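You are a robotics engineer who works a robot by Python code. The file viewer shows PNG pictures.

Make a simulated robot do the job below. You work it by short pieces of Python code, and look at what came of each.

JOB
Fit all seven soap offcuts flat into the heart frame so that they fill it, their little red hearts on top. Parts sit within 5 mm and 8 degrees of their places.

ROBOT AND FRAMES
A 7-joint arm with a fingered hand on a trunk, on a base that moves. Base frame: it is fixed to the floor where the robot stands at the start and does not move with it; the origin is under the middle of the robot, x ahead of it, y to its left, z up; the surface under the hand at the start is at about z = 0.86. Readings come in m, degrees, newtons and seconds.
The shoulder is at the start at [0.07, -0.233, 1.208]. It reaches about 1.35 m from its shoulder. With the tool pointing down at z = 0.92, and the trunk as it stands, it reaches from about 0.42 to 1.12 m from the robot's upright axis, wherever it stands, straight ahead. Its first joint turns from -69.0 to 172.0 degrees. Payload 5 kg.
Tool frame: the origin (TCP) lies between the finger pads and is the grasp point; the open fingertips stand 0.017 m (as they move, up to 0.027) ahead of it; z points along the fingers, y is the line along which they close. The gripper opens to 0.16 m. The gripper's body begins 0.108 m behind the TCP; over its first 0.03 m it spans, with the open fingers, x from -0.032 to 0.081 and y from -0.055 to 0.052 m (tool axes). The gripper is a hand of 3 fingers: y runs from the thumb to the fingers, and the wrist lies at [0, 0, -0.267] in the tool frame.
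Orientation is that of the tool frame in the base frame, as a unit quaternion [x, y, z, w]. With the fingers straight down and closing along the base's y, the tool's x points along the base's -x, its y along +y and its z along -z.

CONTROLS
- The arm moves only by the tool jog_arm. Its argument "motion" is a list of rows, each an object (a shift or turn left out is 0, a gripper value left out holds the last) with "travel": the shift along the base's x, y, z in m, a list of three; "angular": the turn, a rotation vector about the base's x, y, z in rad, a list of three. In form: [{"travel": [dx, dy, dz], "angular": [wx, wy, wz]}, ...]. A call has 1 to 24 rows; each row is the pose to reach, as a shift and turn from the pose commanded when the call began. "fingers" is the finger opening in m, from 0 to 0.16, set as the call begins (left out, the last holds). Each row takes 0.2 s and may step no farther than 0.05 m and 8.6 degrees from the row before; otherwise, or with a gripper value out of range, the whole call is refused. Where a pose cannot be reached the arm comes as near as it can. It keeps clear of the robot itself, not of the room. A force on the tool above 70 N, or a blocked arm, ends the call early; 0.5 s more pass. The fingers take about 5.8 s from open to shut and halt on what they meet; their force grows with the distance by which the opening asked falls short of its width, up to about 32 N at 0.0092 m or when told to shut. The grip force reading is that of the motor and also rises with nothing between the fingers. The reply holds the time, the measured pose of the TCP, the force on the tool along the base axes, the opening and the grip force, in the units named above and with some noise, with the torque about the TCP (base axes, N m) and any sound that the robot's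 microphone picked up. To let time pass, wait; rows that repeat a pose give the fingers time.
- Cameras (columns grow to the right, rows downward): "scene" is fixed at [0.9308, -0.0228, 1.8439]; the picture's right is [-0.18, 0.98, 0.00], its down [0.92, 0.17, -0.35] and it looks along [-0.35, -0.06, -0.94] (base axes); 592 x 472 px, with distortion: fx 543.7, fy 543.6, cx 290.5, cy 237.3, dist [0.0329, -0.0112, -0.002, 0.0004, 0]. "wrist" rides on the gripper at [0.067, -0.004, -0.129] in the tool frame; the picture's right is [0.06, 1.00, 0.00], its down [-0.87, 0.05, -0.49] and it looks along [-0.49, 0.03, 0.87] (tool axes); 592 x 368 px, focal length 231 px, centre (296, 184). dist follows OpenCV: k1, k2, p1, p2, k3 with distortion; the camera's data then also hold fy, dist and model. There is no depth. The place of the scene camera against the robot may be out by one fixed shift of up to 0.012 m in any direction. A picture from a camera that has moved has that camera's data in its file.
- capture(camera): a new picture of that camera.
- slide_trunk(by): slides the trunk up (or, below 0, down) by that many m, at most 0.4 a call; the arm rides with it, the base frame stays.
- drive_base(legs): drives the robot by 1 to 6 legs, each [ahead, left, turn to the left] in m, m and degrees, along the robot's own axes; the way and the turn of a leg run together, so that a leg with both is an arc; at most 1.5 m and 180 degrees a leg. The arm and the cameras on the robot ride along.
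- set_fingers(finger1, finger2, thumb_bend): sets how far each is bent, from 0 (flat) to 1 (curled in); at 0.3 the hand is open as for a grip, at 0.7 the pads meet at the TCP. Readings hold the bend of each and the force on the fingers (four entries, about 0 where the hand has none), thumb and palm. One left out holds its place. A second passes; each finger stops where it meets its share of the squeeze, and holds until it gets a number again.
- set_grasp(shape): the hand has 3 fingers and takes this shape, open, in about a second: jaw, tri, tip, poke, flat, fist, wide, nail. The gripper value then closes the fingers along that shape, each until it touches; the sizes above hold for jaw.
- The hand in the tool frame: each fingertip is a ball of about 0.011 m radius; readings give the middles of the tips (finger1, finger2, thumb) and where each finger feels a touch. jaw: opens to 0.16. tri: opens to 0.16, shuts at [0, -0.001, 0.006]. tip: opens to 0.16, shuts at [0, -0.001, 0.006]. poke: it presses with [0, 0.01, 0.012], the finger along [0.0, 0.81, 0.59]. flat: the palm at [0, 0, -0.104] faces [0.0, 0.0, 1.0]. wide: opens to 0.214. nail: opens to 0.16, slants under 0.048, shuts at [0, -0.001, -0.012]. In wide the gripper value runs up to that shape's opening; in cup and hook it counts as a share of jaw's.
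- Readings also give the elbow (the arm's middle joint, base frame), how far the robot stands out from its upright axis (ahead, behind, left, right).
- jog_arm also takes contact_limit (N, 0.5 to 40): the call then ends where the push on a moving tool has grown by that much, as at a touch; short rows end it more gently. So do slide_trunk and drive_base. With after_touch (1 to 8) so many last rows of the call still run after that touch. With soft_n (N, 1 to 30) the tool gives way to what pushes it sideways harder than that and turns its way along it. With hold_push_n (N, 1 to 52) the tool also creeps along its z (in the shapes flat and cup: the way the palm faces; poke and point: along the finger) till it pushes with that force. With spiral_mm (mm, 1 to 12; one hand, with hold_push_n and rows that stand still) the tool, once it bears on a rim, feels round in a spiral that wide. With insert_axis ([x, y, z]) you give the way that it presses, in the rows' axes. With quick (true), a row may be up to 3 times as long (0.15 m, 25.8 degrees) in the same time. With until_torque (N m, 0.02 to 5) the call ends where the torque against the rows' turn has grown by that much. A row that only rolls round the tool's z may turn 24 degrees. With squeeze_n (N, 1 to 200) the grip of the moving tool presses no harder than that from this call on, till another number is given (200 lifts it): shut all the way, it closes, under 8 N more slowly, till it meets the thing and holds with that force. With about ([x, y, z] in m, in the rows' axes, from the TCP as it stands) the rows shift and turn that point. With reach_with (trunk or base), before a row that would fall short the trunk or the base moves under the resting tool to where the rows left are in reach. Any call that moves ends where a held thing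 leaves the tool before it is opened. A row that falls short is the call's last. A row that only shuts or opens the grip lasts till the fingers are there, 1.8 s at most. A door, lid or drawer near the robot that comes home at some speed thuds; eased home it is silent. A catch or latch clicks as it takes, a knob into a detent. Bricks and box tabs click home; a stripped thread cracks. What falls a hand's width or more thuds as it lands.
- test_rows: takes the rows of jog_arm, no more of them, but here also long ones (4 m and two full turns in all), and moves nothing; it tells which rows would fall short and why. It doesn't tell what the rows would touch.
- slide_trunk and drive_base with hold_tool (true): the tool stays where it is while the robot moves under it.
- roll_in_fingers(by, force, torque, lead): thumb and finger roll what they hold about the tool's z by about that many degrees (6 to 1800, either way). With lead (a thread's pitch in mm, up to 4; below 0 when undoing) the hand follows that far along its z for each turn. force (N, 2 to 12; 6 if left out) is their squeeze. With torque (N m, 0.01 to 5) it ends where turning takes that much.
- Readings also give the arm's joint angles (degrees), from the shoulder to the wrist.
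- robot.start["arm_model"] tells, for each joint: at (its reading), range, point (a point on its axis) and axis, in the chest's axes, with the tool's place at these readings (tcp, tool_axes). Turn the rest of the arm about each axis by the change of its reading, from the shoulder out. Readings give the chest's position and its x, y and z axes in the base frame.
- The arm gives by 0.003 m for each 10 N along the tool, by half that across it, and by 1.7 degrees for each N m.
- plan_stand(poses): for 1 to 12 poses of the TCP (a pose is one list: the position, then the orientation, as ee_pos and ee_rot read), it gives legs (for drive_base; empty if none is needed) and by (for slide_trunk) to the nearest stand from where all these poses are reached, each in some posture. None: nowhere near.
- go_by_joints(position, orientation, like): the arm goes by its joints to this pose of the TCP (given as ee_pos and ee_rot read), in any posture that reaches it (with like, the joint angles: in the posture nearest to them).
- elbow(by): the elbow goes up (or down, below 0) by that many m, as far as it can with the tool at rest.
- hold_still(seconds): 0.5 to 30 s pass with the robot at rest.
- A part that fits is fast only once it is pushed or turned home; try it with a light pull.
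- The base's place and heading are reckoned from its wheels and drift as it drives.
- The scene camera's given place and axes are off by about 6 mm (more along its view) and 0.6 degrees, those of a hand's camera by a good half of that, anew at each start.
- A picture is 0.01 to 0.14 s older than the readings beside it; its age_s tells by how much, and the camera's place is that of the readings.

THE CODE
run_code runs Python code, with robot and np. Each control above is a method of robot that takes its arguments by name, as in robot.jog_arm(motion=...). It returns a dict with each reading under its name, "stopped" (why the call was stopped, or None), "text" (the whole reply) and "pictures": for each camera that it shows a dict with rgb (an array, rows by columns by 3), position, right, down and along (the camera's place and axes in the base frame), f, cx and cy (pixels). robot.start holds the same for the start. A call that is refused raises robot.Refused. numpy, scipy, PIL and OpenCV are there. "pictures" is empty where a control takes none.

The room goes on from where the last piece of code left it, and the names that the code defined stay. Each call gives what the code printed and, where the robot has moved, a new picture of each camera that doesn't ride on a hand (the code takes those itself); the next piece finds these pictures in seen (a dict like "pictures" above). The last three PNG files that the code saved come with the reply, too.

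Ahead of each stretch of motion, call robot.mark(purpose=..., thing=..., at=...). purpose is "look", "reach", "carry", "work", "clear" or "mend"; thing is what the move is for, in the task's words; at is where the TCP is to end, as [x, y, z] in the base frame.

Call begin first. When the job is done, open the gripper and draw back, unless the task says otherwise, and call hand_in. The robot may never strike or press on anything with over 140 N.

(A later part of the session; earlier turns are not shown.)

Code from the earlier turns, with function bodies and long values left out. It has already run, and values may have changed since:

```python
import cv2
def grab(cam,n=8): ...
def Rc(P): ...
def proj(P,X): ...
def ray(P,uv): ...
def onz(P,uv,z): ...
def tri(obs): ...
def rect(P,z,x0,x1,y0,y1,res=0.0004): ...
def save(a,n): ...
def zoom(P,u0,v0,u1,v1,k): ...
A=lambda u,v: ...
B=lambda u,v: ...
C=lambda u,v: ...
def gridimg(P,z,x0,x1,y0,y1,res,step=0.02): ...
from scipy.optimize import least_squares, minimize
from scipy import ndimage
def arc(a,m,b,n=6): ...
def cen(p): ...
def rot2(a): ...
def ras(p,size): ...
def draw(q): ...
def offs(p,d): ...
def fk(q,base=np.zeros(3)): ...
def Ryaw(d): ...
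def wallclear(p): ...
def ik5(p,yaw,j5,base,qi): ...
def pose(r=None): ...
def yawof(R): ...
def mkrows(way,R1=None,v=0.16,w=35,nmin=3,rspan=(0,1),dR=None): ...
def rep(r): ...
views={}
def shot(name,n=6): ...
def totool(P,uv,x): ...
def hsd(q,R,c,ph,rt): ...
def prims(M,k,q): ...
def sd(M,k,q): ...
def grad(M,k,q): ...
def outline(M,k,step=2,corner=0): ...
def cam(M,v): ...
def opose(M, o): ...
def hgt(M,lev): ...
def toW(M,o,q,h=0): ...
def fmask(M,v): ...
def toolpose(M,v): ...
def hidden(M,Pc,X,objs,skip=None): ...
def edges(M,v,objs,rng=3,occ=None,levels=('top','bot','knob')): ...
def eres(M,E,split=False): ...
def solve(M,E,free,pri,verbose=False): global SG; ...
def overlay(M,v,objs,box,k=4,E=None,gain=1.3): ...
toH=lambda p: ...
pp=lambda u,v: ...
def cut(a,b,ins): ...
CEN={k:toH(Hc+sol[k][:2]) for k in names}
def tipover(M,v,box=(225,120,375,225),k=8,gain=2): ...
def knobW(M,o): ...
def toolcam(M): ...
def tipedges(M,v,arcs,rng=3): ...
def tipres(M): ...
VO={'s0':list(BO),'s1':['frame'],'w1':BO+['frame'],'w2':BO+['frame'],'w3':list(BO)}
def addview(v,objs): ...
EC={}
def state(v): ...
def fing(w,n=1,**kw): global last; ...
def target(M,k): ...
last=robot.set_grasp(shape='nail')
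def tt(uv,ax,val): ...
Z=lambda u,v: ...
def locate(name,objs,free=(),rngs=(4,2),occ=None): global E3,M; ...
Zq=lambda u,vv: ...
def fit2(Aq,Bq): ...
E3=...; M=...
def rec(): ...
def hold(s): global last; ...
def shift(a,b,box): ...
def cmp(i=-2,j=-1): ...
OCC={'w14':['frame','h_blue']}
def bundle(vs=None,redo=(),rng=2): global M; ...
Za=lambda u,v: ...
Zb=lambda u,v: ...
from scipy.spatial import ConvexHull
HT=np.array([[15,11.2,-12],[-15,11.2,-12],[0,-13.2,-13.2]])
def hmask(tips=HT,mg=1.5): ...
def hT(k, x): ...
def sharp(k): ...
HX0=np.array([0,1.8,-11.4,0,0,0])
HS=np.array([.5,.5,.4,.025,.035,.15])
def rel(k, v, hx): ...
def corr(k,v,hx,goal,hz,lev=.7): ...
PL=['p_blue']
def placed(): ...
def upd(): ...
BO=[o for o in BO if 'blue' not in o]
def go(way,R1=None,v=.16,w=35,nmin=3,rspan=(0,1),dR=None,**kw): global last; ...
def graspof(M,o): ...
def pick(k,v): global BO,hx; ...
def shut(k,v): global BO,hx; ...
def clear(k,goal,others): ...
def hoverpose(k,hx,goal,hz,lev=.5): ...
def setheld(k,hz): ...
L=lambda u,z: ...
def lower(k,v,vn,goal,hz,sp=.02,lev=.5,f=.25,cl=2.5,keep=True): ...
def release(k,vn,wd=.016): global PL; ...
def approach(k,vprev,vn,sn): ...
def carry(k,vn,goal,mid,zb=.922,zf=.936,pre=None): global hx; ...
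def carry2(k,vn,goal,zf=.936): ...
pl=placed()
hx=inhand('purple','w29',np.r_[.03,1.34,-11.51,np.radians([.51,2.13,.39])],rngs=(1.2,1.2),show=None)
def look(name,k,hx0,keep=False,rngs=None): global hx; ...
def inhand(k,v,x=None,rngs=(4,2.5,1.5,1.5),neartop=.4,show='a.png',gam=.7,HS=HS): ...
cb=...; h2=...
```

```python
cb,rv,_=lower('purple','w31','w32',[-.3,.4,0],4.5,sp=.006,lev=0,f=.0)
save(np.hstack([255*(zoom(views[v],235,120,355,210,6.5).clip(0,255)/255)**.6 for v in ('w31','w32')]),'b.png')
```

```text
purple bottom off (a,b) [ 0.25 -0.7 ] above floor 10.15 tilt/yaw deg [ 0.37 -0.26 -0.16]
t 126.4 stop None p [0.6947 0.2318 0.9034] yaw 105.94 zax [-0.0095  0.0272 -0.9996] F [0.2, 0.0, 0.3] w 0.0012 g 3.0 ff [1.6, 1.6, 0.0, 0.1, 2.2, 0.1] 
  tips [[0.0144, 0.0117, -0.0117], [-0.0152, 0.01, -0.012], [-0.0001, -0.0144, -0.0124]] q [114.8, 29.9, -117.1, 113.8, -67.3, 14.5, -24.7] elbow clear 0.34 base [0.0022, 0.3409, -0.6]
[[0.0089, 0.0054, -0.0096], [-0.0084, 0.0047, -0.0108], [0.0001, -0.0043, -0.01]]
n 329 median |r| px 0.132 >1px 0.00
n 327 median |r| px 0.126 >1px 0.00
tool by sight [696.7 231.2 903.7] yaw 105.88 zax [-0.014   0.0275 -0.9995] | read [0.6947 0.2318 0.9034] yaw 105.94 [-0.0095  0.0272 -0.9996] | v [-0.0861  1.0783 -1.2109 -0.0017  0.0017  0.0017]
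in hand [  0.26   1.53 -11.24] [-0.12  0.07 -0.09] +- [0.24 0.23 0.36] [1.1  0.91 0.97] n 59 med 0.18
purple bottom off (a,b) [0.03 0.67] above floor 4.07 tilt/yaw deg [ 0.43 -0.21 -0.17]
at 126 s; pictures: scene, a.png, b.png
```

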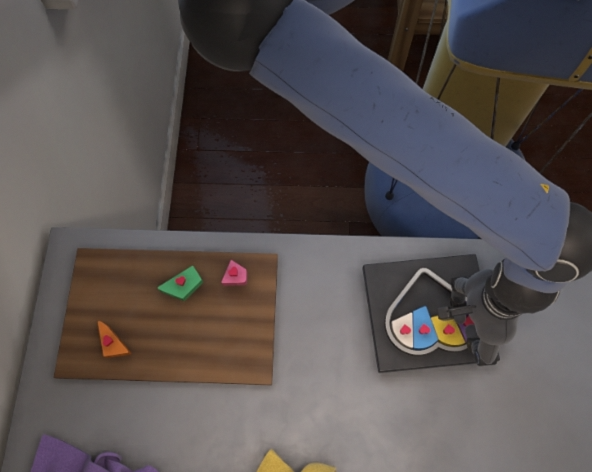

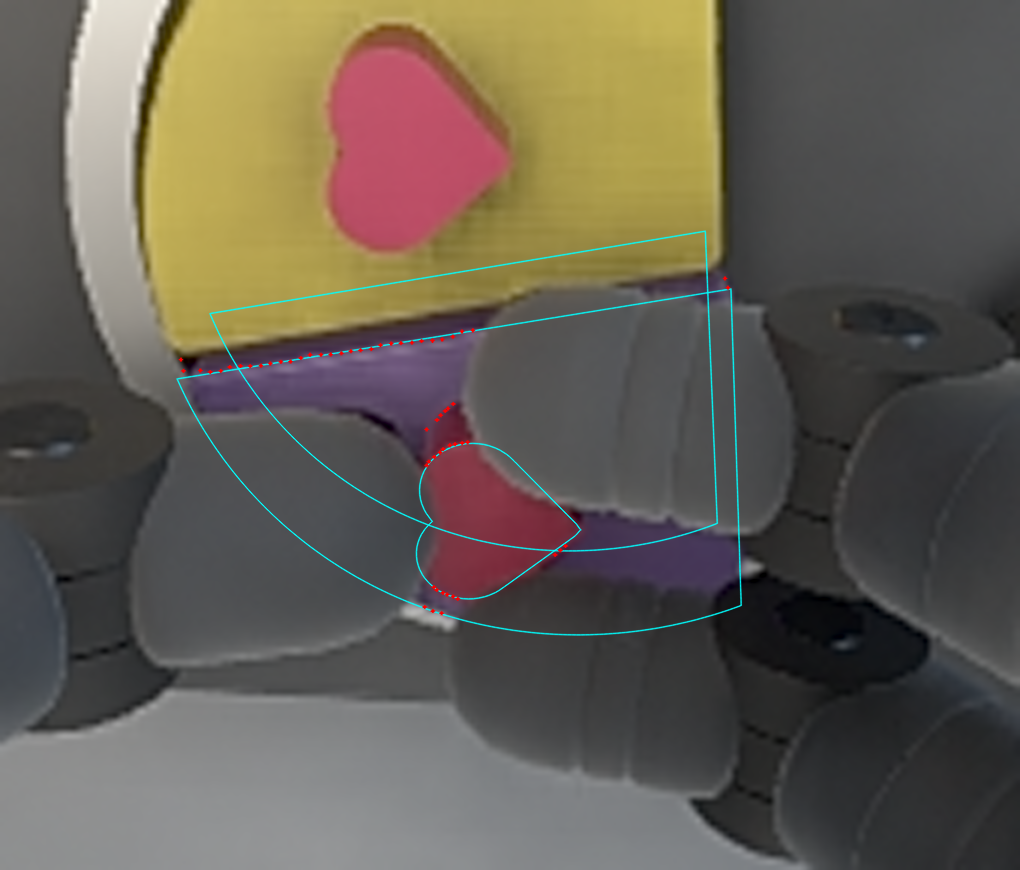

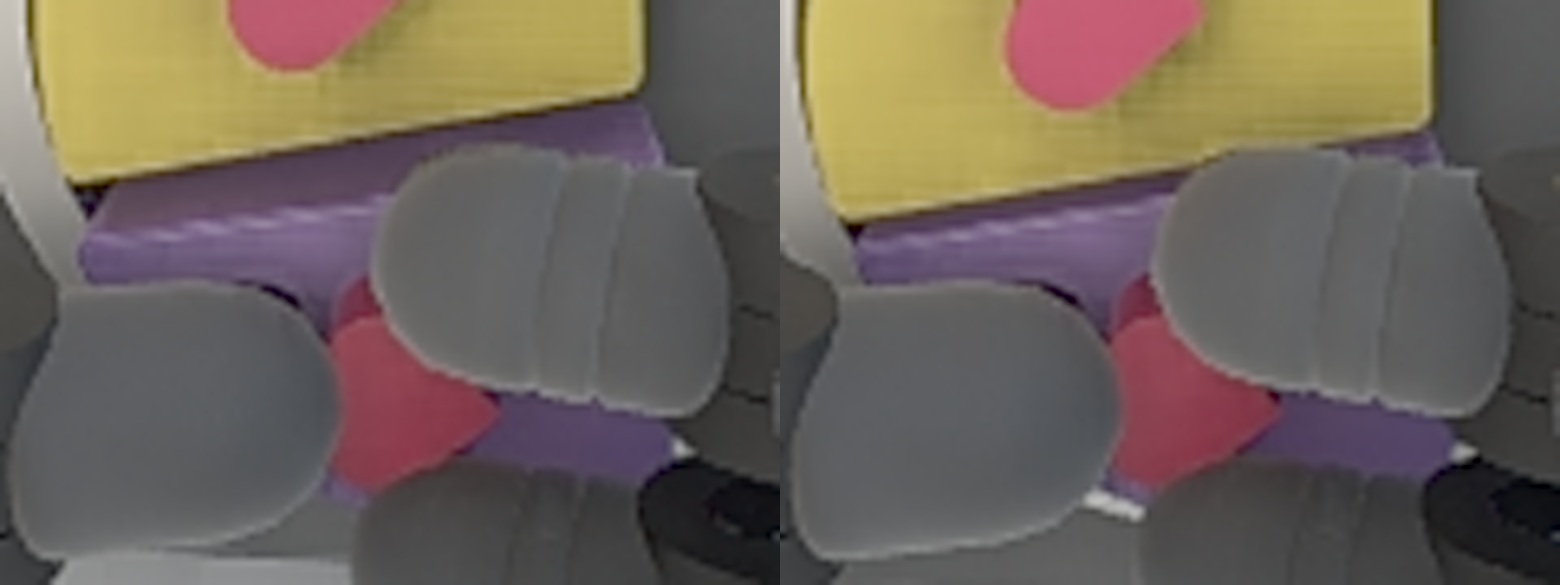

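```python
cb,rv,_=lower('purple','w32','w33',[-.6,.4,0],0.1,sp=.008,lev=0,f=.5)
if cb[2]+M['h'][2]<2.2: release('purple','w34')
```

```text
purple bottom off (a,b) [0.03 0.67] above floor 4.07 tilt/yaw deg [ 0.43 -0.21 -0.17]
t 127.5 stop None p [0.6965 0.2323 0.9009] yaw 106.51 zax [-0.0097  0.0272 -0.9996] F [0.3, 0.7, 1.0] w 0.0012 g 3.3 ff [2.4, 1.9, 0.0, 0.1, 2.7, 0.0] 
  tips [[0.0149, 0.0104, -0.0119], [-0.0152, 0.01, -0.012], [-0.0001, -0.0144, -0.0124]] q [114.5, 29.8, -117.2, 113.6, -67.1, 14.3, -25.2] elbow clear 0.33 base [0.0022, 0.3409, -0.6]
[[0.0093, 0.0042, -0.0079], [-0.0077, 0.0053, -0.0106], [0.0001, -0.0052, -0.0101]]
n 324 median |r| px 0.137 >1px 0.00
n 324 median |r| px 0.140 >1px 0.00
tool by sight [697.4 232.  900.3] yaw 106.35 zax [-0.0151  0.0283 -0.9995] | read [0.6965 0.2323 0.9009] yaw 106.51 [-0.0097  0.0272 -0.9996] | v [ 0.5746 -0.3307 -0.3356 -0.0012  0.0017  0.0005]
in hand [  0.07   1.63 -11.32] [-0.12  1.11 -0.55] +- [0.24 0.25 0.36] [1.09 0.88 0.98] n 58 med 0.19
purple bottom off (a,b) [-0.82  0.13] above floor 0.68 tilt/yaw deg [ 0.36 -0.24  0.3 ]
t 128.8 stop None p [0.6966 0.2322 0.9006] yaw 106.52 zax [-0.0141  0.028  -0.9995] F [0.1, 0.4, -0.4] w 0.0159 g 0.1 ff [0.2, 0.0, 0.0, 0.0, 0.0, 0.0] 
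  tips [[0.0152, 0.0187, -0.0118], [-0.0152, 0.0176, -0.0124], [0.0004, -0.0204, -0.013]] q [114.5, 29.8, -117.2, 113.6, -67.1, 14.3, -25.2] elbow clear 0.33 base [0.0022, 0.3409, -0.6]
  touch None
t 130.0 stop None p [0.6965 0.2321 0.9441] yaw 106.51 zax [-0.0113  0.0284 -0.9995] F [-1.1, 0.7, 0.1] w 0.0163 g 0.1 ff [0.0, 0.0, 0.0, 0.1, 0.0, 0.0] 
  tips [[0.0152, 0.0187, -0.0118], [-0.0152, 0.0176, -0.0124], [0.0007, -0.0221, -0.0126]] q [117.3, 30.3, -115.2, 113.7, -69.4, 17.7, -25.4] elbow clear 0.34 base [0.0022, 0.3409, -0.5]
n 457 median |r| px 0.093 >1px 0.00
n 457 median |r| px 0.090 >1px 0.00
tool by sight [697.2 231.8 944.8] yaw 106.32 zax [-0.0131  0.0296 -0.9995] | read [0.6965 0.2321 0.9441] yaw 106.51 [-0.0113  0.0284 -0.9995] | v [ 0.1338  0.0153  0.3587 -0.0011  0.0013  0.0006]
  placed blue [ 0.06 -0.38 -0.38]
  placed white [-0.98 -0.4   0.52]
  placed yellow [-0.08  0.04 -0.13]
  placed purple [-0.48 -0.44  0.49]
at 130 s; pictures: scene, a.png, b.png
```

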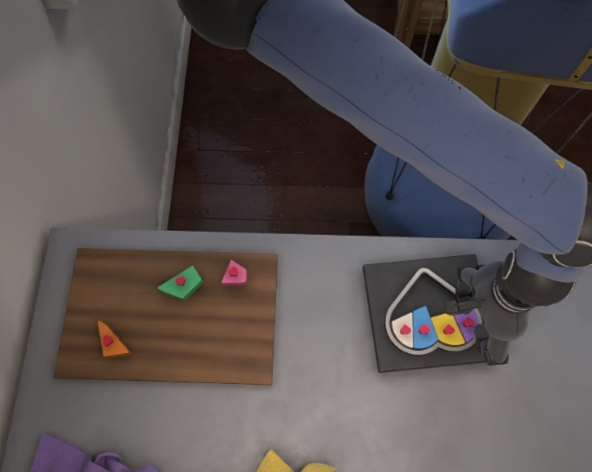

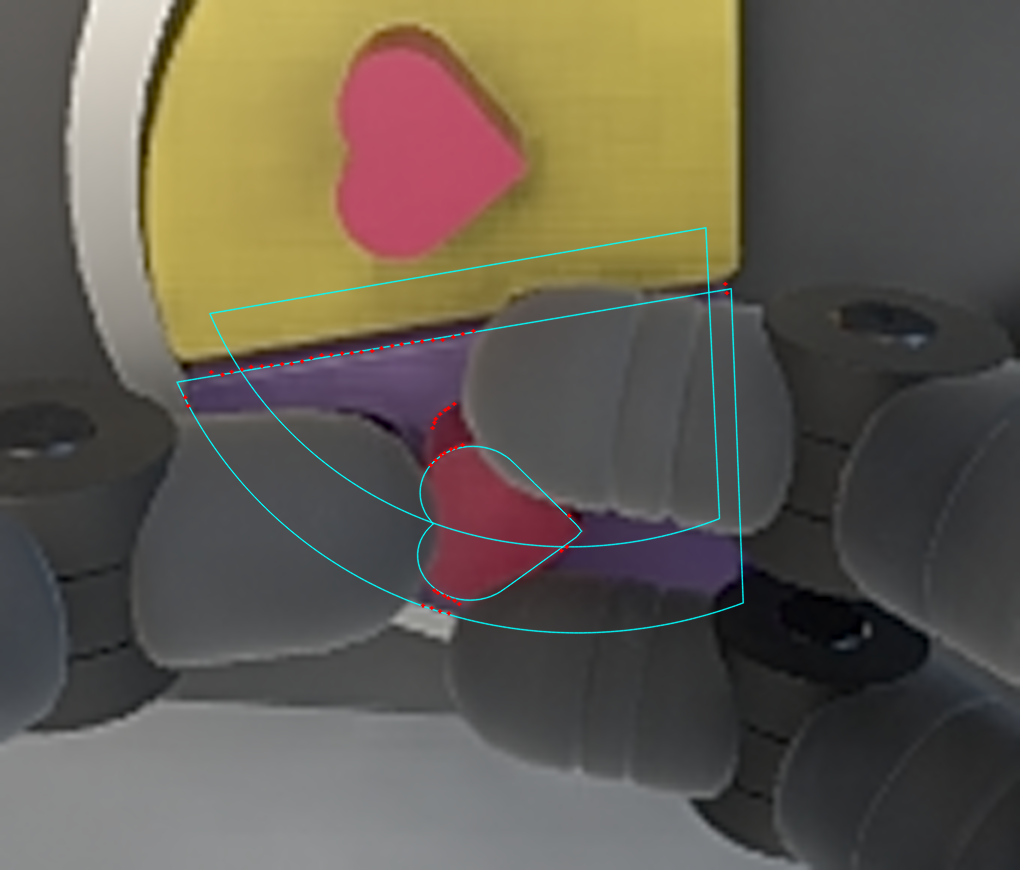

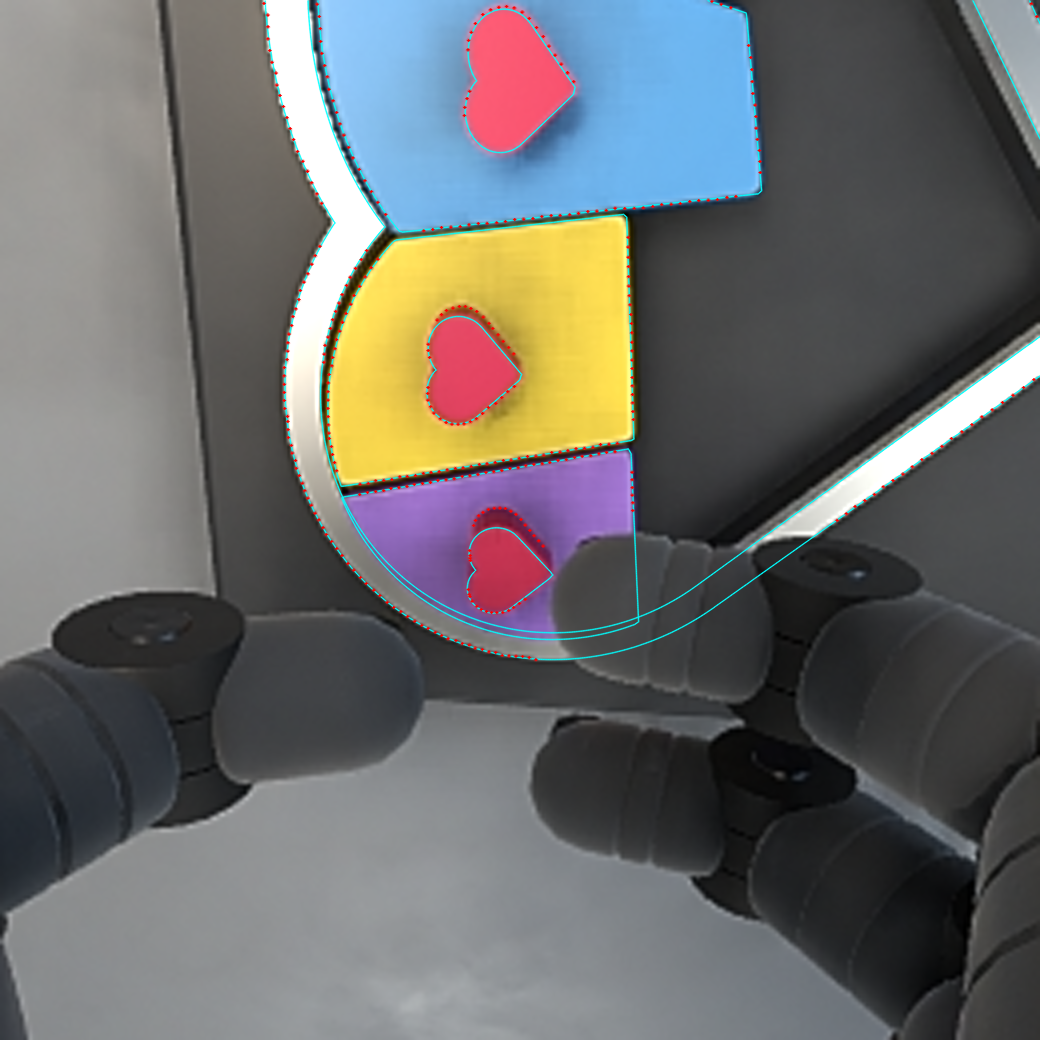

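```python
approach('orange','w34','w35','s7')
```

```text
tool by sight [697.2 231.8 944.8] yaw 106.32 zax [-0.0131  0.0296 -0.9995] | read [0.6965 0.2321 0.9441] yaw 106.51 [-0.0113  0.0284 -0.9995] | v [ 0.1338  0.0153  0.3587 -0.0011  0.0013  0.0006]
t 134.4 stop None p [ 0.8321 -0.38    0.9266] yaw 8.60 zax [-0.0078 -0.0026 -1.    ] F [0.7, -0.2, 0.6] w 0.0164 g 0.1 ff [0.0, 0.1, 0.0, 0.0, 0.0, 0.0] 
  tips [[0.0152, 0.0187, -0.0118], [-0.0152, 0.0176, -0.0124], [0.0007, -0.0221, -0.0126]] q [115.5, 53.3, -129.3, 64.3, -80.2, 21.0, -1.4] elbow clear 0.18 base [0.0022, 0.3409, -0.5]
n 161 median |r| px 0.108 >1px 0.01
n 157 median |r| px 0.096 >1px 0.00
tool by sight [ 833.4 -380.2  925.9] yaw 8.45 zax [-0.0057  0.0028 -1.    ] | read [ 0.8321 -0.38    0.9266] yaw 8.60 [-0.0078 -0.0026 -1.    ] | v [ 0.3899  0.4871  0.1851 -0.0014 -0.0002  0.0006]
n 11018 median |r| px 0.070 >1px 0.00
  z [887.5118 893.0987 900.8012] [0.471 0.453 0.455]
  cw [ 3.4458  1.507  -1.3541 -0.0029  0.0008  0.0017] [0.183 0.205 0.383 0.001 0.001 0.001]
  heart [45.9227 31.0232  0.7872  8.5166] [0.045 0.034 0.    0.096]
  wall [6.7072] [0.03]
  gap [2.6722 0.6934] [0.065 0.034]
  h [18.7719 10.5048 11.0234] [  0.06    0.089 100.   ]
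  knob [5.1768 3.5672 0.7994] [0.045 0.06  0.002]
  bias [0.0216 0.094 ] [0.022 0.024]
  frame [700.5326 175.0517   3.4174] [0.192 0.198 0.001]
  tilt [ 0.0001 -0.0013] [0.001 0.001]
  placed blue [ 0.08 -0.39 -0.47]
  placed white [-1.   -0.54  0.73]
  placed yellow [-0.05  0.08 -0.15]
  placed purple [-0.55 -0.42  0.41]
at 134 s; pictures: scene, a.png
```

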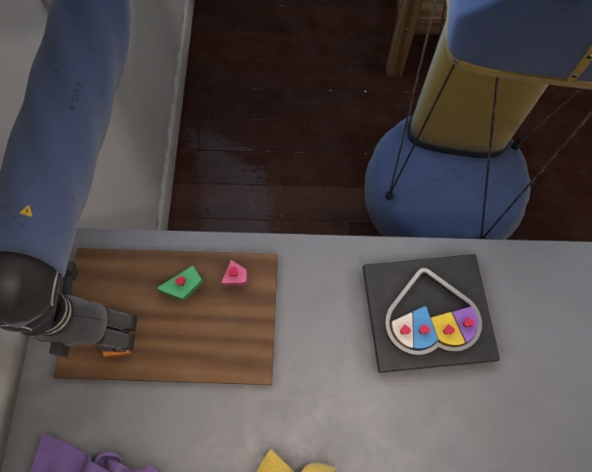

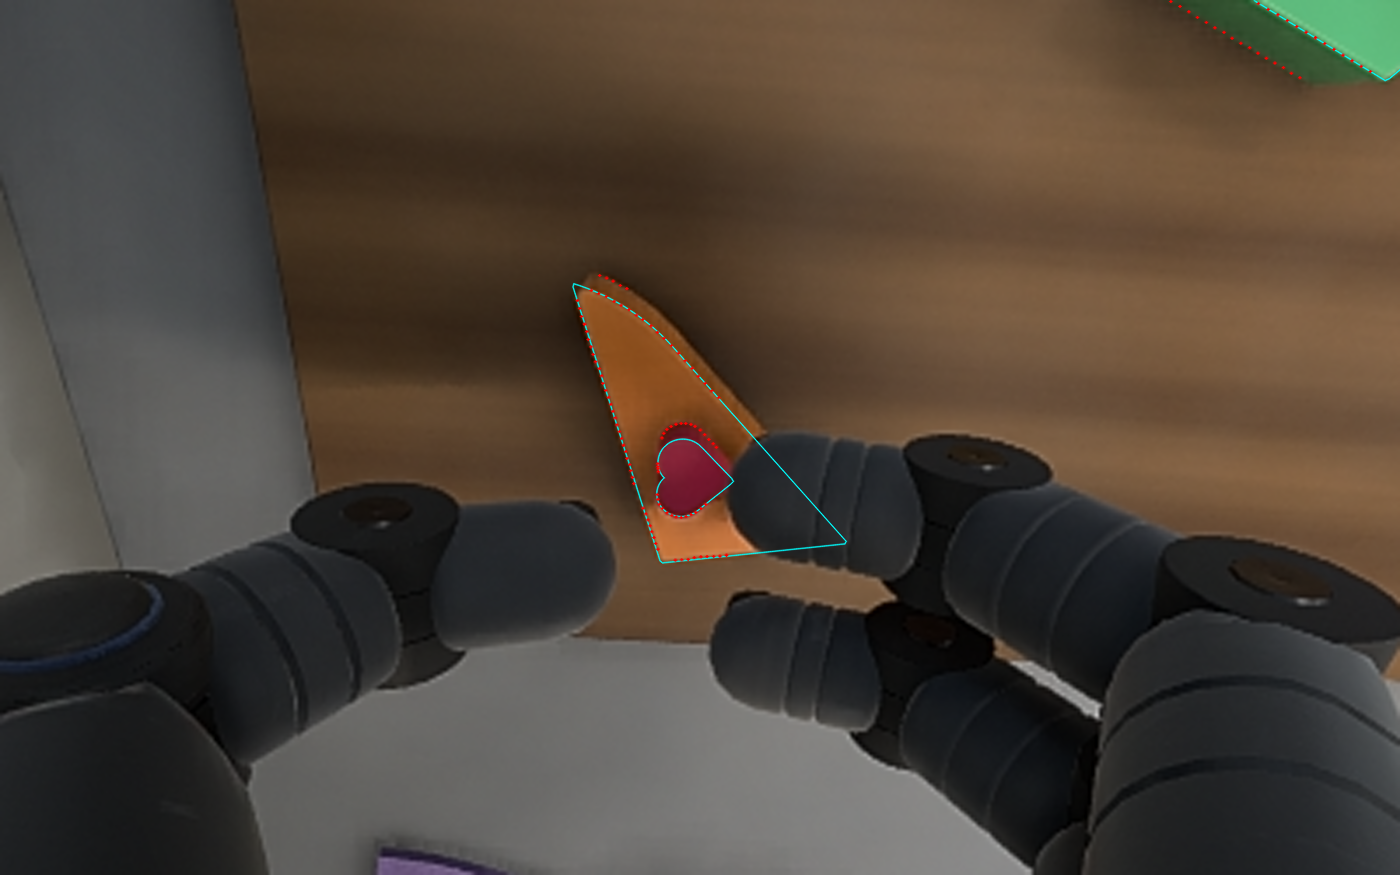

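```python
def pick(k,v,**kw):
    global BO,hx
    p,R=state(v);g,yw=graspof(M,'b_'+k);g=g+Ryaw(yw).apply([0,.0004,0]);d=g+[0,0,-.0025]-p;pr=pose()[0];print('d',d)
    go([pr+d*[1,1,.5],pr+d],dR=(Ryaw(yw)*R.inv()).as_rotvec()*[.9,.9,1],rspan=(0,.6),v=.025,contact_limit=2.5,**kw)
    print(last.get('touch'))
    p,R=locate(v+'a',BO);e=(p-g)*1000;print('grasp error',e.round(1))
    if np.hypot(*e[:2])>2.2 or e[2]>1.2:
        save(overlay(M,v+'a',BO,(200,110,400,250),6,E3),'a.png');return False
    return shut(k,v)
pick('orange','w35',fingers=.0095)
pl=placed()
for gl in ([0,0,0],[1.5,-3,0],[2,-4,0],[-.8,1.3,0]): print(gl,clear('orange',np.array(gl),pl))
```

```text
tool by sight [ 833.3 -380.2  926. ] yaw 8.46 zax [-0.0059  0.0028 -1.    ] | read [ 0.8321 -0.38    0.9266] yaw 8.60 [-0.0078 -0.0026 -1.    ] | v [ 0.3889  0.4178  0.0959 -0.0013 -0.0001  0.0004]
d [-0.00040591  0.00060758 -0.04084239]
t 137.8 stop None p [ 0.8313 -0.3782  0.8869] yaw 9.18 zax [-0.002  -0.0002 -1.    ] F [0.1, -0.4, -0.1] w 0.0096 g 0.2 ff [0.0, 0.0, 0.0, 0.0, 0.0, 0.1] 
  tips [[0.015, 0.0158, -0.0118], [-0.0154, 0.0152, -0.0114], [-0.0004, -0.0171, -0.0128]] q [112.6, 54.4, -128.3, 65.6, -77.3, 19.5, -0.5] elbow clear 0.17 base [0.0022, 0.3409, -0.6]
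None
n 104 median |r| px 0.060 >1px 0.04
n 105 median |r| px 0.073 >1px 0.02
tool by sight [ 832.  -379.1  886.3] yaw 8.97 zax [ 0.0017  0.0024 -1.    ] | read [ 0.8313 -0.3782  0.8869] yaw 9.18 [-0.002  -0.0002 -1.    ] | v [-0.0973 -0.3718 -0.3046  0.0003 -0.0004  0.0006]
grasp error [-0.9  0.6 -1.3]
t 139.0 stop None p [ 0.8311 -0.378   0.8864] yaw 9.18 zax [-0.0002  0.002  -1.    ] F [-1.0, -0.7, 2.4] w 0.0042 g 3.4 ff [0.7, 3.5, 0.0, 0.1, 2.3, 0.0] 
  tips [[0.0148, 0.0107, -0.0127], [-0.0154, 0.0134, -0.0119], [0.0008, -0.0124, -0.0129]] q [112.5, 54.4, -128.3, 65.4, -77.2, 19.5, -0.6] elbow clear 0.17 base [0.0022, 0.3409, -0.6]
  touch [[0.0075, 0.0055, -0.0119], [-0.0129, 0.01, -0.0048], [0.0, -0.0043, -0.0104]]
in hand [ -0.45   2.08 -11.45] [-1.11 -1.06  1.39] +- [0.31 0.26 0.36] [0.88 0.77 0.37] n 88 med 0.10
t 140.1 stop None p [ 0.8313 -0.3791  0.8946] yaw 9.18 zax [-0.0022  0.0018 -1.    ] F [-0.3, 0.4, -0.5] w 0.0039 g 3.3 ff [0.6, 1.0, 0.0, 0.0, 1.5, 0.0] 
  tips [[0.0148, 0.0107, -0.0127], [-0.0154, 0.0134, -0.0119], [0.0008, -0.0124, -0.0129]] q [113.1, 54.3, -128.1, 65.3, -78.0, 19.6, -0.8] elbow clear 0.17 base [0.0022, 0.3409, -0.6]
[[0.007, 0.0064, -0.0119], [-0.0076, 0.0057, -0.0122], [0.0002, -0.003, -0.0126]]
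in hand [ -0.43   2.19 -11.49] [-0.65 -0.53  2.44] +- [0.29 0.25 0.38] [0.87 0.73 0.36] n 89 med 0.10
  placed blue [ 0.08 -0.39 -0.47]
  placed white [-1.   -0.54  0.73]
  placed yellow [-0.05  0.08 -0.15]
  placed purple [-0.55 -0.42  0.41]
[0, 0, 0] {'wall': 0.92, 'blue': 1.42, 'white': 2.08}
[1.5, -3, 0] {'wall': 1.99, 'blue': 1.91, 'white': 2.56}
[2, -4, 0] {'wall': 2.34, 'blue': 2.08, 'white': 2.72}
[-0.8, 1.3, 0] {'wall': -0.18, 'blue': 1.07, 'white': 1.74}
at 140 s; pictures: scene, b.png, a.png
```

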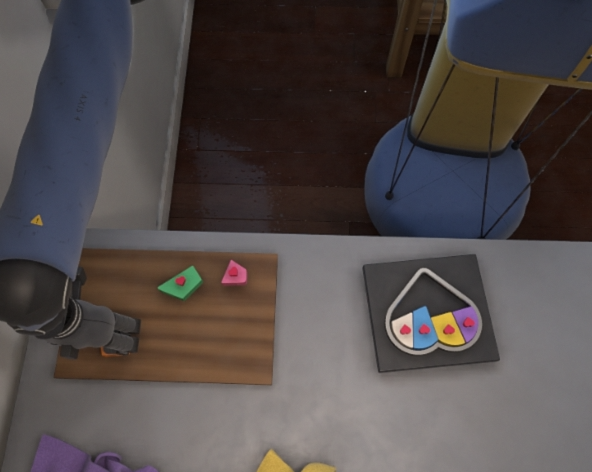

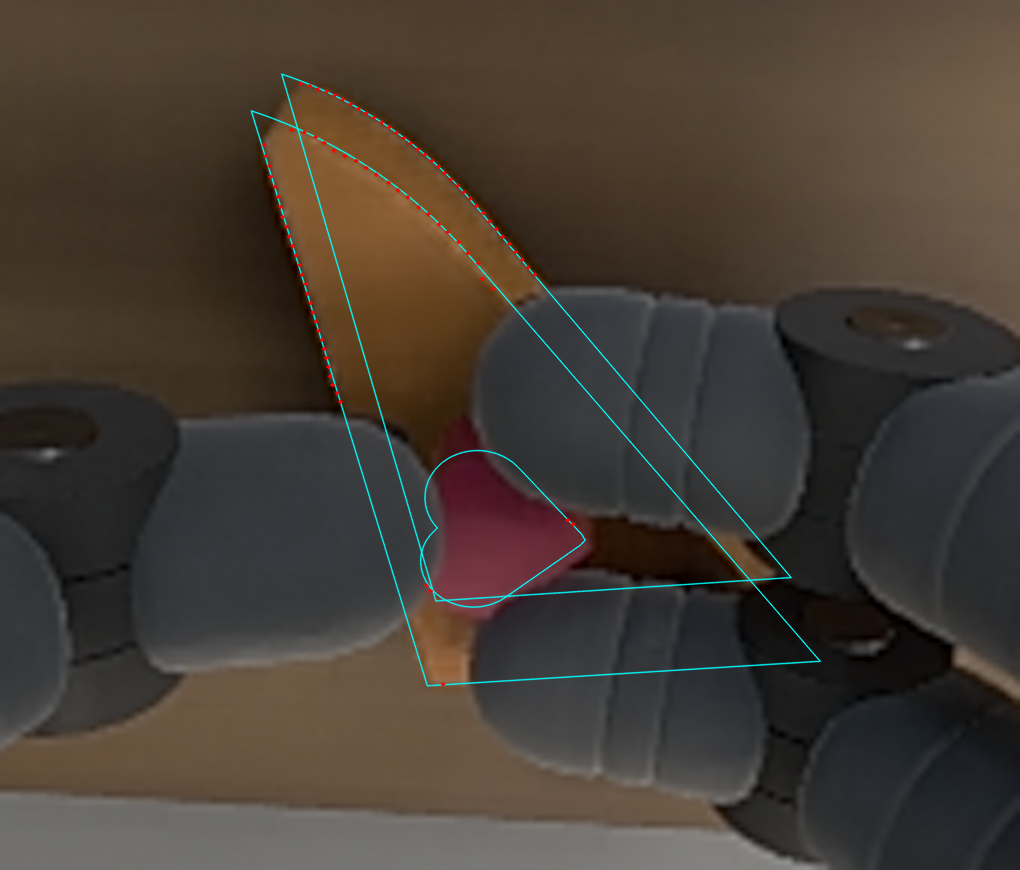

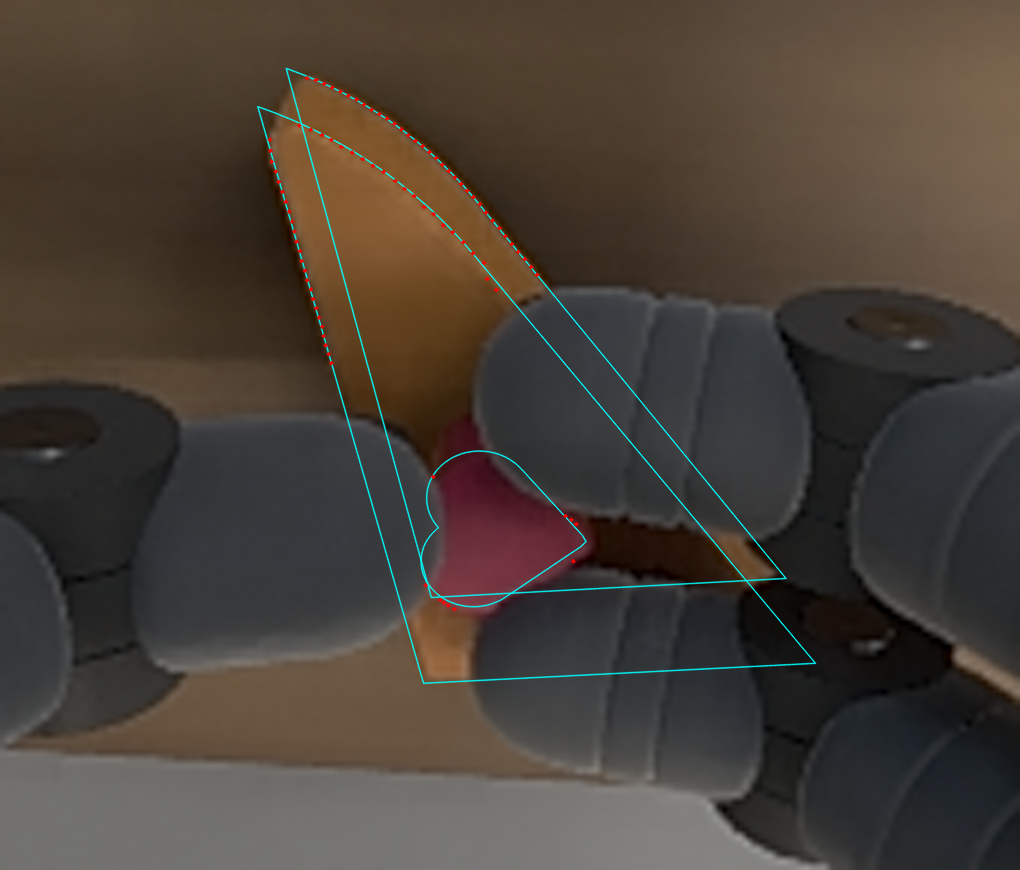

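```python
HS[:]=[.9,.9,.4,.03,.035,.15]
hx=inhand('orange','w35c',hx,show=None)
carry('orange','w36',[1.7,-3.5,0],[.78,-.10],zb=.903)
```

```text
in hand [ -0.64   2.32 -11.42] [-0.32 -0.    2.5 ] +- [0.31 0.27 0.38] [0.95 0.77 0.37] n 92 med 0.09
t 145.4 stop None p [ 0.78   -0.0993  0.9048] yaw 58.25 zax [-0.001   0.0017 -1.    ] F [0.6, -0.7, -0.3] w 0.0033 g 2.8 ff [0.7, 1.3, 0.1, 0.0, 1.8, 0.1] 
  tips [[0.0154, 0.011, -0.0125], [-0.0155, 0.012, -0.012], [0.0008, -0.0124, -0.0129]] q [117.2, 50.6, -124.7, 97.9, -74.8, 14.6, -14.7] elbow clear 0.19 base [0.0022, 0.3409, -0.5]
[[0.0076, 0.0046, -0.0118], [-0.0077, 0.0066, -0.0102], [0.0, -0.0028, -0.0111]]
in hand [ -0.86   2.52 -11.48] [0.61 0.03 3.09] +- [0.26 0.2  0.35] [0.77 0.53 0.32] n 102 med 0.10
t 151.1 stop None p [0.6778 0.1316 0.9229] yaw 109.22 zax [ 0.0077 -0.003  -1.    ] F [0.8, 0.4, -0.1] w 0.0033 g 2.9 ff [0.7, 1.4, 0.0, 0.0, 1.8, 0.0] 
  tips [[0.0154, 0.011, -0.0125], [-0.0155, 0.012, -0.012], [0.0008, -0.0124, -0.0129]] q [118.6, 39.0, -119.5, 118.3, -70.5, 13.6, -33.6] elbow clear 0.27 base [0.0022, 0.3409, -0.5]
[[0.0072, 0.005, -0.012], [-0.0075, 0.0056, -0.0099], [0.0004, -0.0037, -0.0115]]
n 446 median |r| px 0.102 >1px 0.01
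n 447 median |r| px 0.102 >1px 0.02
tool by sight [679.4 131.7 922.2] yaw 109.21 zax [ 0.0041 -0.0008 -1.    ] | read [0.6778 0.1316 0.9229] yaw 109.22 [ 0.0077 -0.003  -1.    ] | v [-0.1677  0.0203 -1.1022  0.0012 -0.0003 -0.0002]
in hand [ -0.91   2.44 -11.59] [0.28 0.35 3.02] +- [0.24 0.19 0.35] [0.75 0.54 0.32] n 113 med 0.10
orange bottom off (a,b) [ 0.72 -1.51] above floor 22.52 tilt/yaw deg [0.43 0.43 0.39]
at 151 s; pictures: scene, a.png, b.png
```

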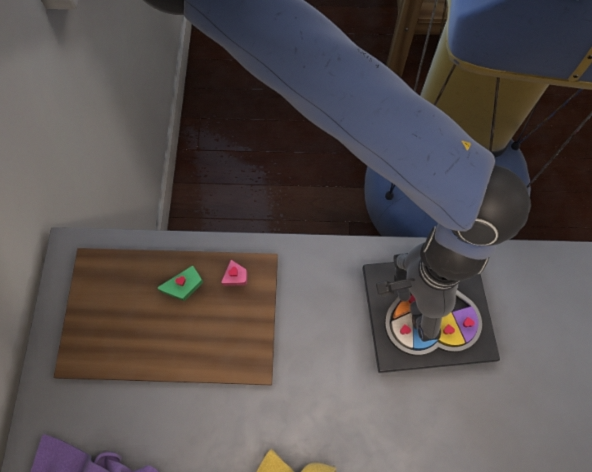

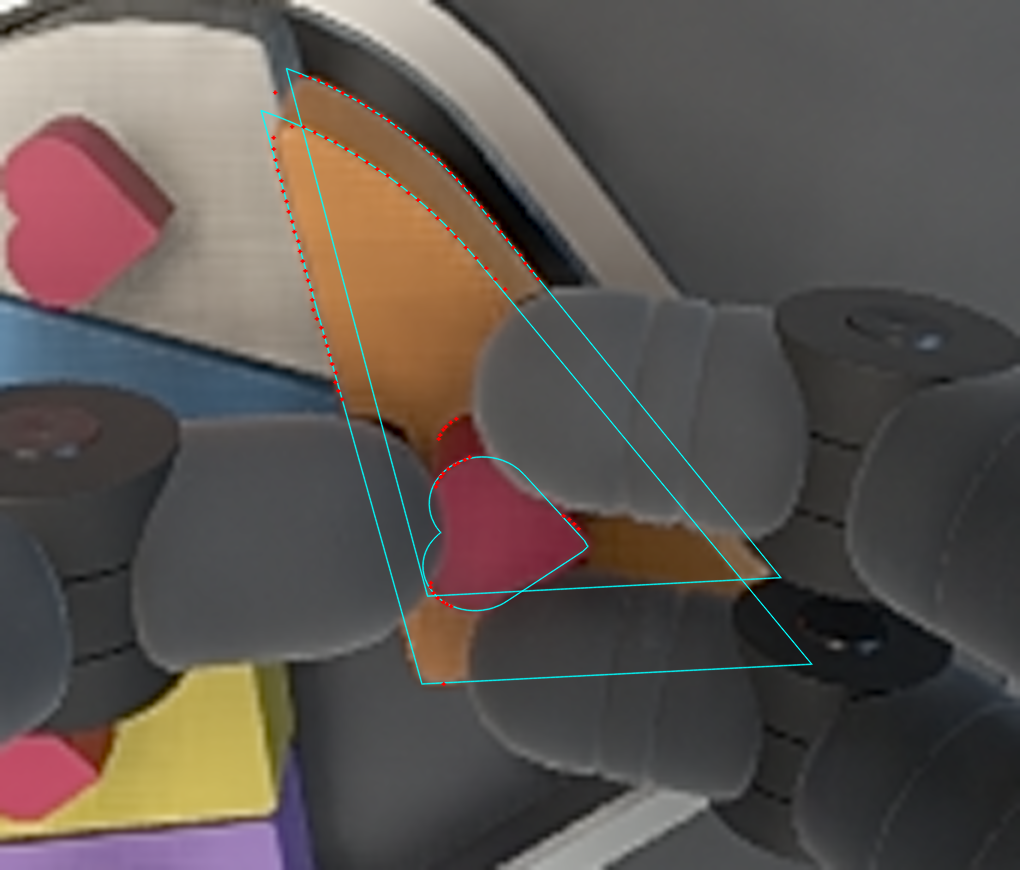

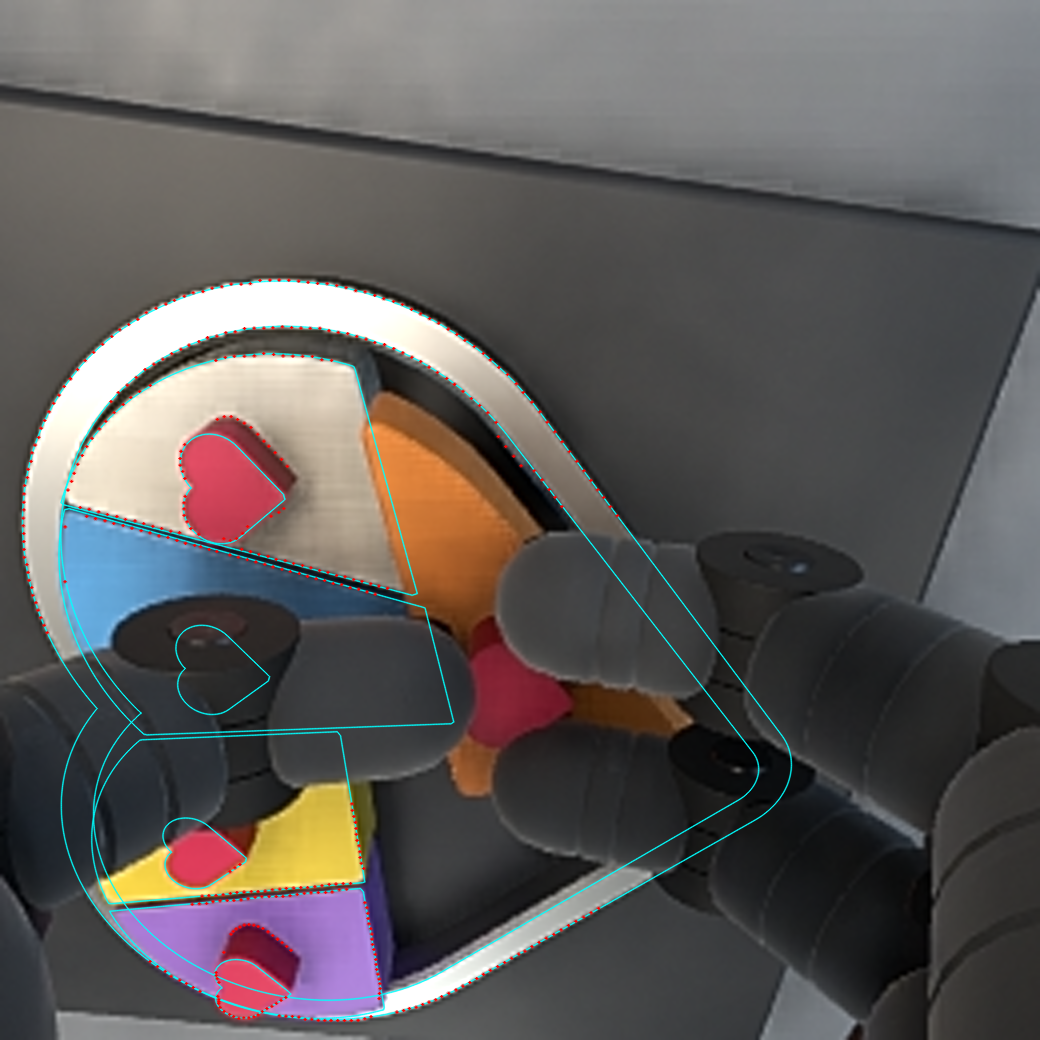

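```python
cb,rv,_=lower('orange','w36','w37',[1.2,-2.8,0],3.5,sp=.018,lev=0,f=.1)
if cb[2]+M['h'][2]<5 and not last['stopped'] and max(last['finger forces'])<3:
    cb,rv,_=lower('orange','w37','w38',[-.5,.4,0],0.1,sp=.01,lev=0,f=.6)
    if cb[2]+M['h'][2]<1.5 and np.abs(cb[:2]-CEN['orange']-[-.6,.6]).max()<.9: release('orange','w39',wd=.013)
```

```text
orange bottom off (a,b) [ 0.72 -1.51] above floor 22.52 tilt/yaw deg [0.43 0.43 0.39]
t 152.7 stop None p [0.6765 0.1316 0.9022] yaw 108.65 zax [ 0.0049 -0.0035 -1.    ] F [0.4, 0.3, -0.2] w 0.0033 g 3.2 ff [0.6, 1.3, 0.0, 0.0, 1.8, 0.0] 
  tips [[0.0154, 0.011, -0.0125], [-0.0155, 0.012, -0.012], [0.0008, -0.0124, -0.0129]] q [116.9, 38.9, -119.8, 118.3, -69.8, 12.0, -33.0] elbow clear 0.27 base [0.0022, 0.3409, -0.6]
[[0.0075, 0.0045, -0.0116], [-0.0073, 0.006, -0.0102], [0.0002, -0.0028, -0.0108]]
n 445 median |r| px 0.099 >1px 0.00
n 444 median |r| px 0.103 >1px 0.00
tool by sight [678.1 132.6 902.7] yaw 108.66 zax [ 0.0024 -0.0017 -1.    ] | read [0.6765 0.1316 0.9022] yaw 108.65 [ 0.0049 -0.0035 -1.    ] | v [ 0.1274 -0.045  -0.6629  0.0019  0.0001 -0.0026]
in hand [ -0.88   2.47 -11.57] [1.04 0.28 3.31] +- [0.23 0.18 0.34] [0.72 0.53 0.31] n 113 med 0.10
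orange bottom off (a,b) [ 1.76 -2.76] above floor 3.01 tilt/yaw deg [ 0.46  0.33 -0.16]
orange bottom off (a,b) [ 1.76 -2.76] above floor 3.01 tilt/yaw deg [ 0.46  0.33 -0.16]
t 154.0 stop stopped in row 4: the force on the tool changed by as much as was asked; the commanded pose now lies on the row's line, as far along as the tool got p [0.6798 0.1307 0.9011] yaw 108.65 zax [ 0.0049 -0.0035 -1.    ] F [-0.3, 0.5, -0.3] w 0.0035 g 3.0 ff [0.8, 1.5, 0.0, 0.0, 1.9, 0.0] 
  tips [[0.0154, 0.011, -0.0125], [-0.0155, 0.012, -0.012], [0.0008, -0.0124, -0.0129]] q [116.8, 39.0, -119.9, 118.0, -69.8, 11.8, -33.4] elbow clear 0.27 base [0.0022, 0.3409, -0.5]
[[0.0084, 0.0049, -0.0112], [-0.0079, 0.0063, -0.0097], [0.0006, -0.0032, -0.0105]]
n 422 median |r| px 0.089 >1px 0.01
n 450 median |r| px 0.089 >1px 0.00
tool by sight [680.7 130.7 901.4] yaw 108.67 zax [ 0.0038 -0.0018 -1.    ] | read [0.6798 0.1307 0.9011] yaw 108.65 [ 0.0049 -0.0035 -1.    ] | v [-0.3515 -0.7357 -1.1896  0.0023 -0.0005 -0.0008]
in hand [ -0.92   2.59 -11.51] [ 1.21 -0.32  3.24] +- [0.24 0.21 0.36] [0.88 0.76 0.44] n 87 med 0.14
orange bottom off (a,b) [-0.21 -0.3 ] above floor 1.68 tilt/yaw deg [ 0.48  0.4  -0.15]
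at 154 s; pictures: scene, a.png
```

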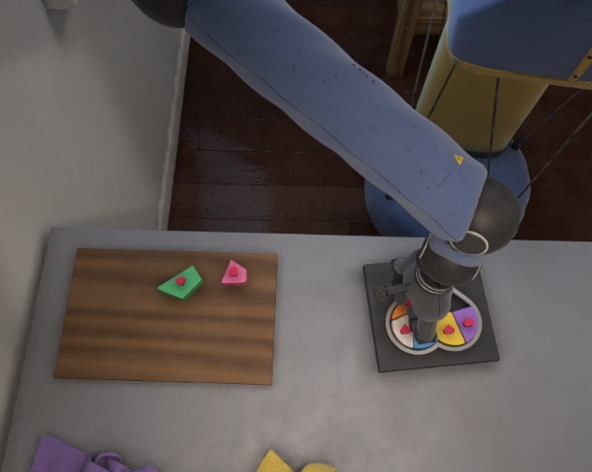

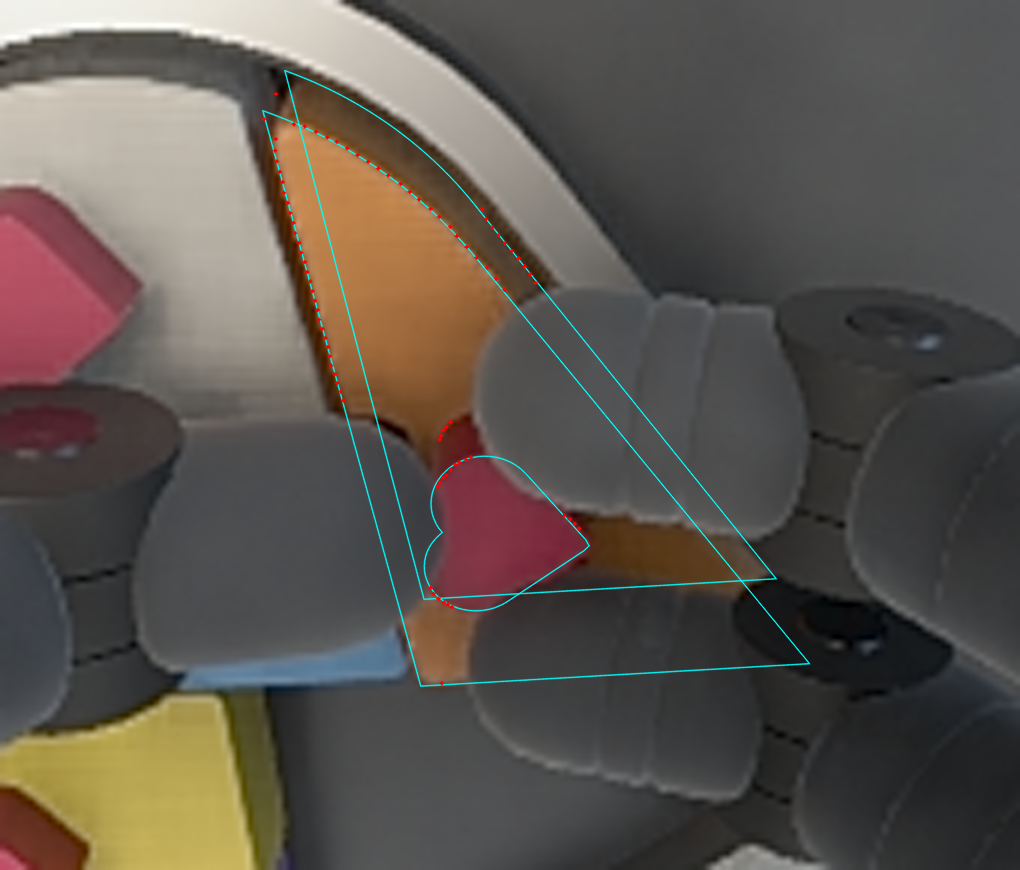

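```python
cb,rv,_=lower('orange','w38','w38b',[-.7,.3,0],0.4,sp=.006,lev=0,f=.6,cl=6)
if cb[2]+M['h'][2]<1.7: release('orange','w39',wd=.013)
```

```text
orange bottom off (a,b) [-0.21 -0.3 ] above floor 1.68 tilt/yaw deg [ 0.48  0.4  -0.15]
t 154.9 stop None p [0.6801 0.1307 0.9013] yaw 109.22 zax [ 0.0067  0.0026 -1.    ] F [0.3, -1.6, 1.2] w 0.0035 g 3.0 ff [0.8, 1.4, 0.0, 0.0, 3.9, 0.0] 
  tips [[0.0154, 0.011, -0.0125], [-0.0155, 0.012, -0.012], [0.0008, -0.0124, -0.0129]] q [116.7, 39.1, -119.9, 117.8, -69.7, 11.8, -34.1] elbow clear 0.27 base [0.0022, 0.3409, -0.6]
[[0.0077, 0.005, -0.0124], [-0.0079, 0.0066, -0.0101], [-0.0055, -0.0422, -0.0111]]
n 453 median |r| px 0.087 >1px 0.00
n 448 median |r| px 0.091 >1px 0.00
tool by sight [681.7 130.2 900.9] yaw 109.14 zax [ 0.0046  0.0003 -1.    ] | read [0.6801 0.1307 0.9013] yaw 109.22 [ 0.0067  0.0026 -1.    ] | v [ 0.7634  0.6562  0.015   0.0026 -0.     -0.0004]
in hand [ -0.87   2.74 -11.53] [ 1.51 -0.29  3.05] +- [0.24 0.21 0.36] [0.9  0.76 0.44] n 88 med 0.11
orange bottom off (a,b) [-1.06  0.48] above floor 1.20 tilt/yaw deg [0.38 0.48 0.31]
t 156.0 stop None p [0.6796 0.1302 0.9016] yaw 109.12 zax [ 0.0084  0.0014 -1.    ] F [-2.2, -3.4, 4.3] w 0.0118 g 0.2 ff [0.1, 0.1, 0.0, 0.1, 5.4, 0.0] 
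  tips [[0.015, 0.016, -0.0119], [-0.015, 0.0156, -0.0116], [0.0002, -0.017, -0.0145]] q [116.7, 39.2, -119.9, 117.9, -69.7, 11.7, -34.0] elbow clear 0.27 base [0.0022, 0.3409, -0.6]
  touch [None, None, [-0.0058, -0.0436, -0.0102]]
t 157.2 stop None p [0.6825 0.1299 0.9454] yaw 109.22 zax [ 0.0044 -0.0007 -1.    ] F [0.0, 0.5, 0.5] w 0.0139 g 0.1 ff [0.0, 0.0, 0.1, 0.0, 0.0, 0.0] 
  tips [[0.0151, 0.0176, -0.0118], [-0.0146, 0.0171, -0.011], [0.0003, -0.0195, -0.0131]] q [119.6, 39.5, -117.9, 117.7, -72.4, 15.5, -34.5] elbow clear 0.27 base [0.0022, 0.3409, -0.5]
n 609 median |r| px 0.086 >1px 0.01
n 610 median |r| px 0.085 >1px 0.01
tool by sight [682.7 129.8 945.1] yaw 109.16 zax [ 0.0017 -0.0002 -1.    ] | read [0.6825 0.1299 0.9454] yaw 109.22 [ 0.0044 -0.0007 -1.    ] | v [ 1.0937 -0.2683 -0.0368  0.0018  0.0011  0.0009]
  placed blue [-0.38 -0.39  1.19]
  placed white [-0.94 -0.37  0.66]
  placed yellow [-0.13  0.06 -0.01]
  placed purple [-0.65 -0.8   0.05]
  placed orange [0.08 0.64 0.13]
at 157 s; pictures: scene, a.png, b.png
```

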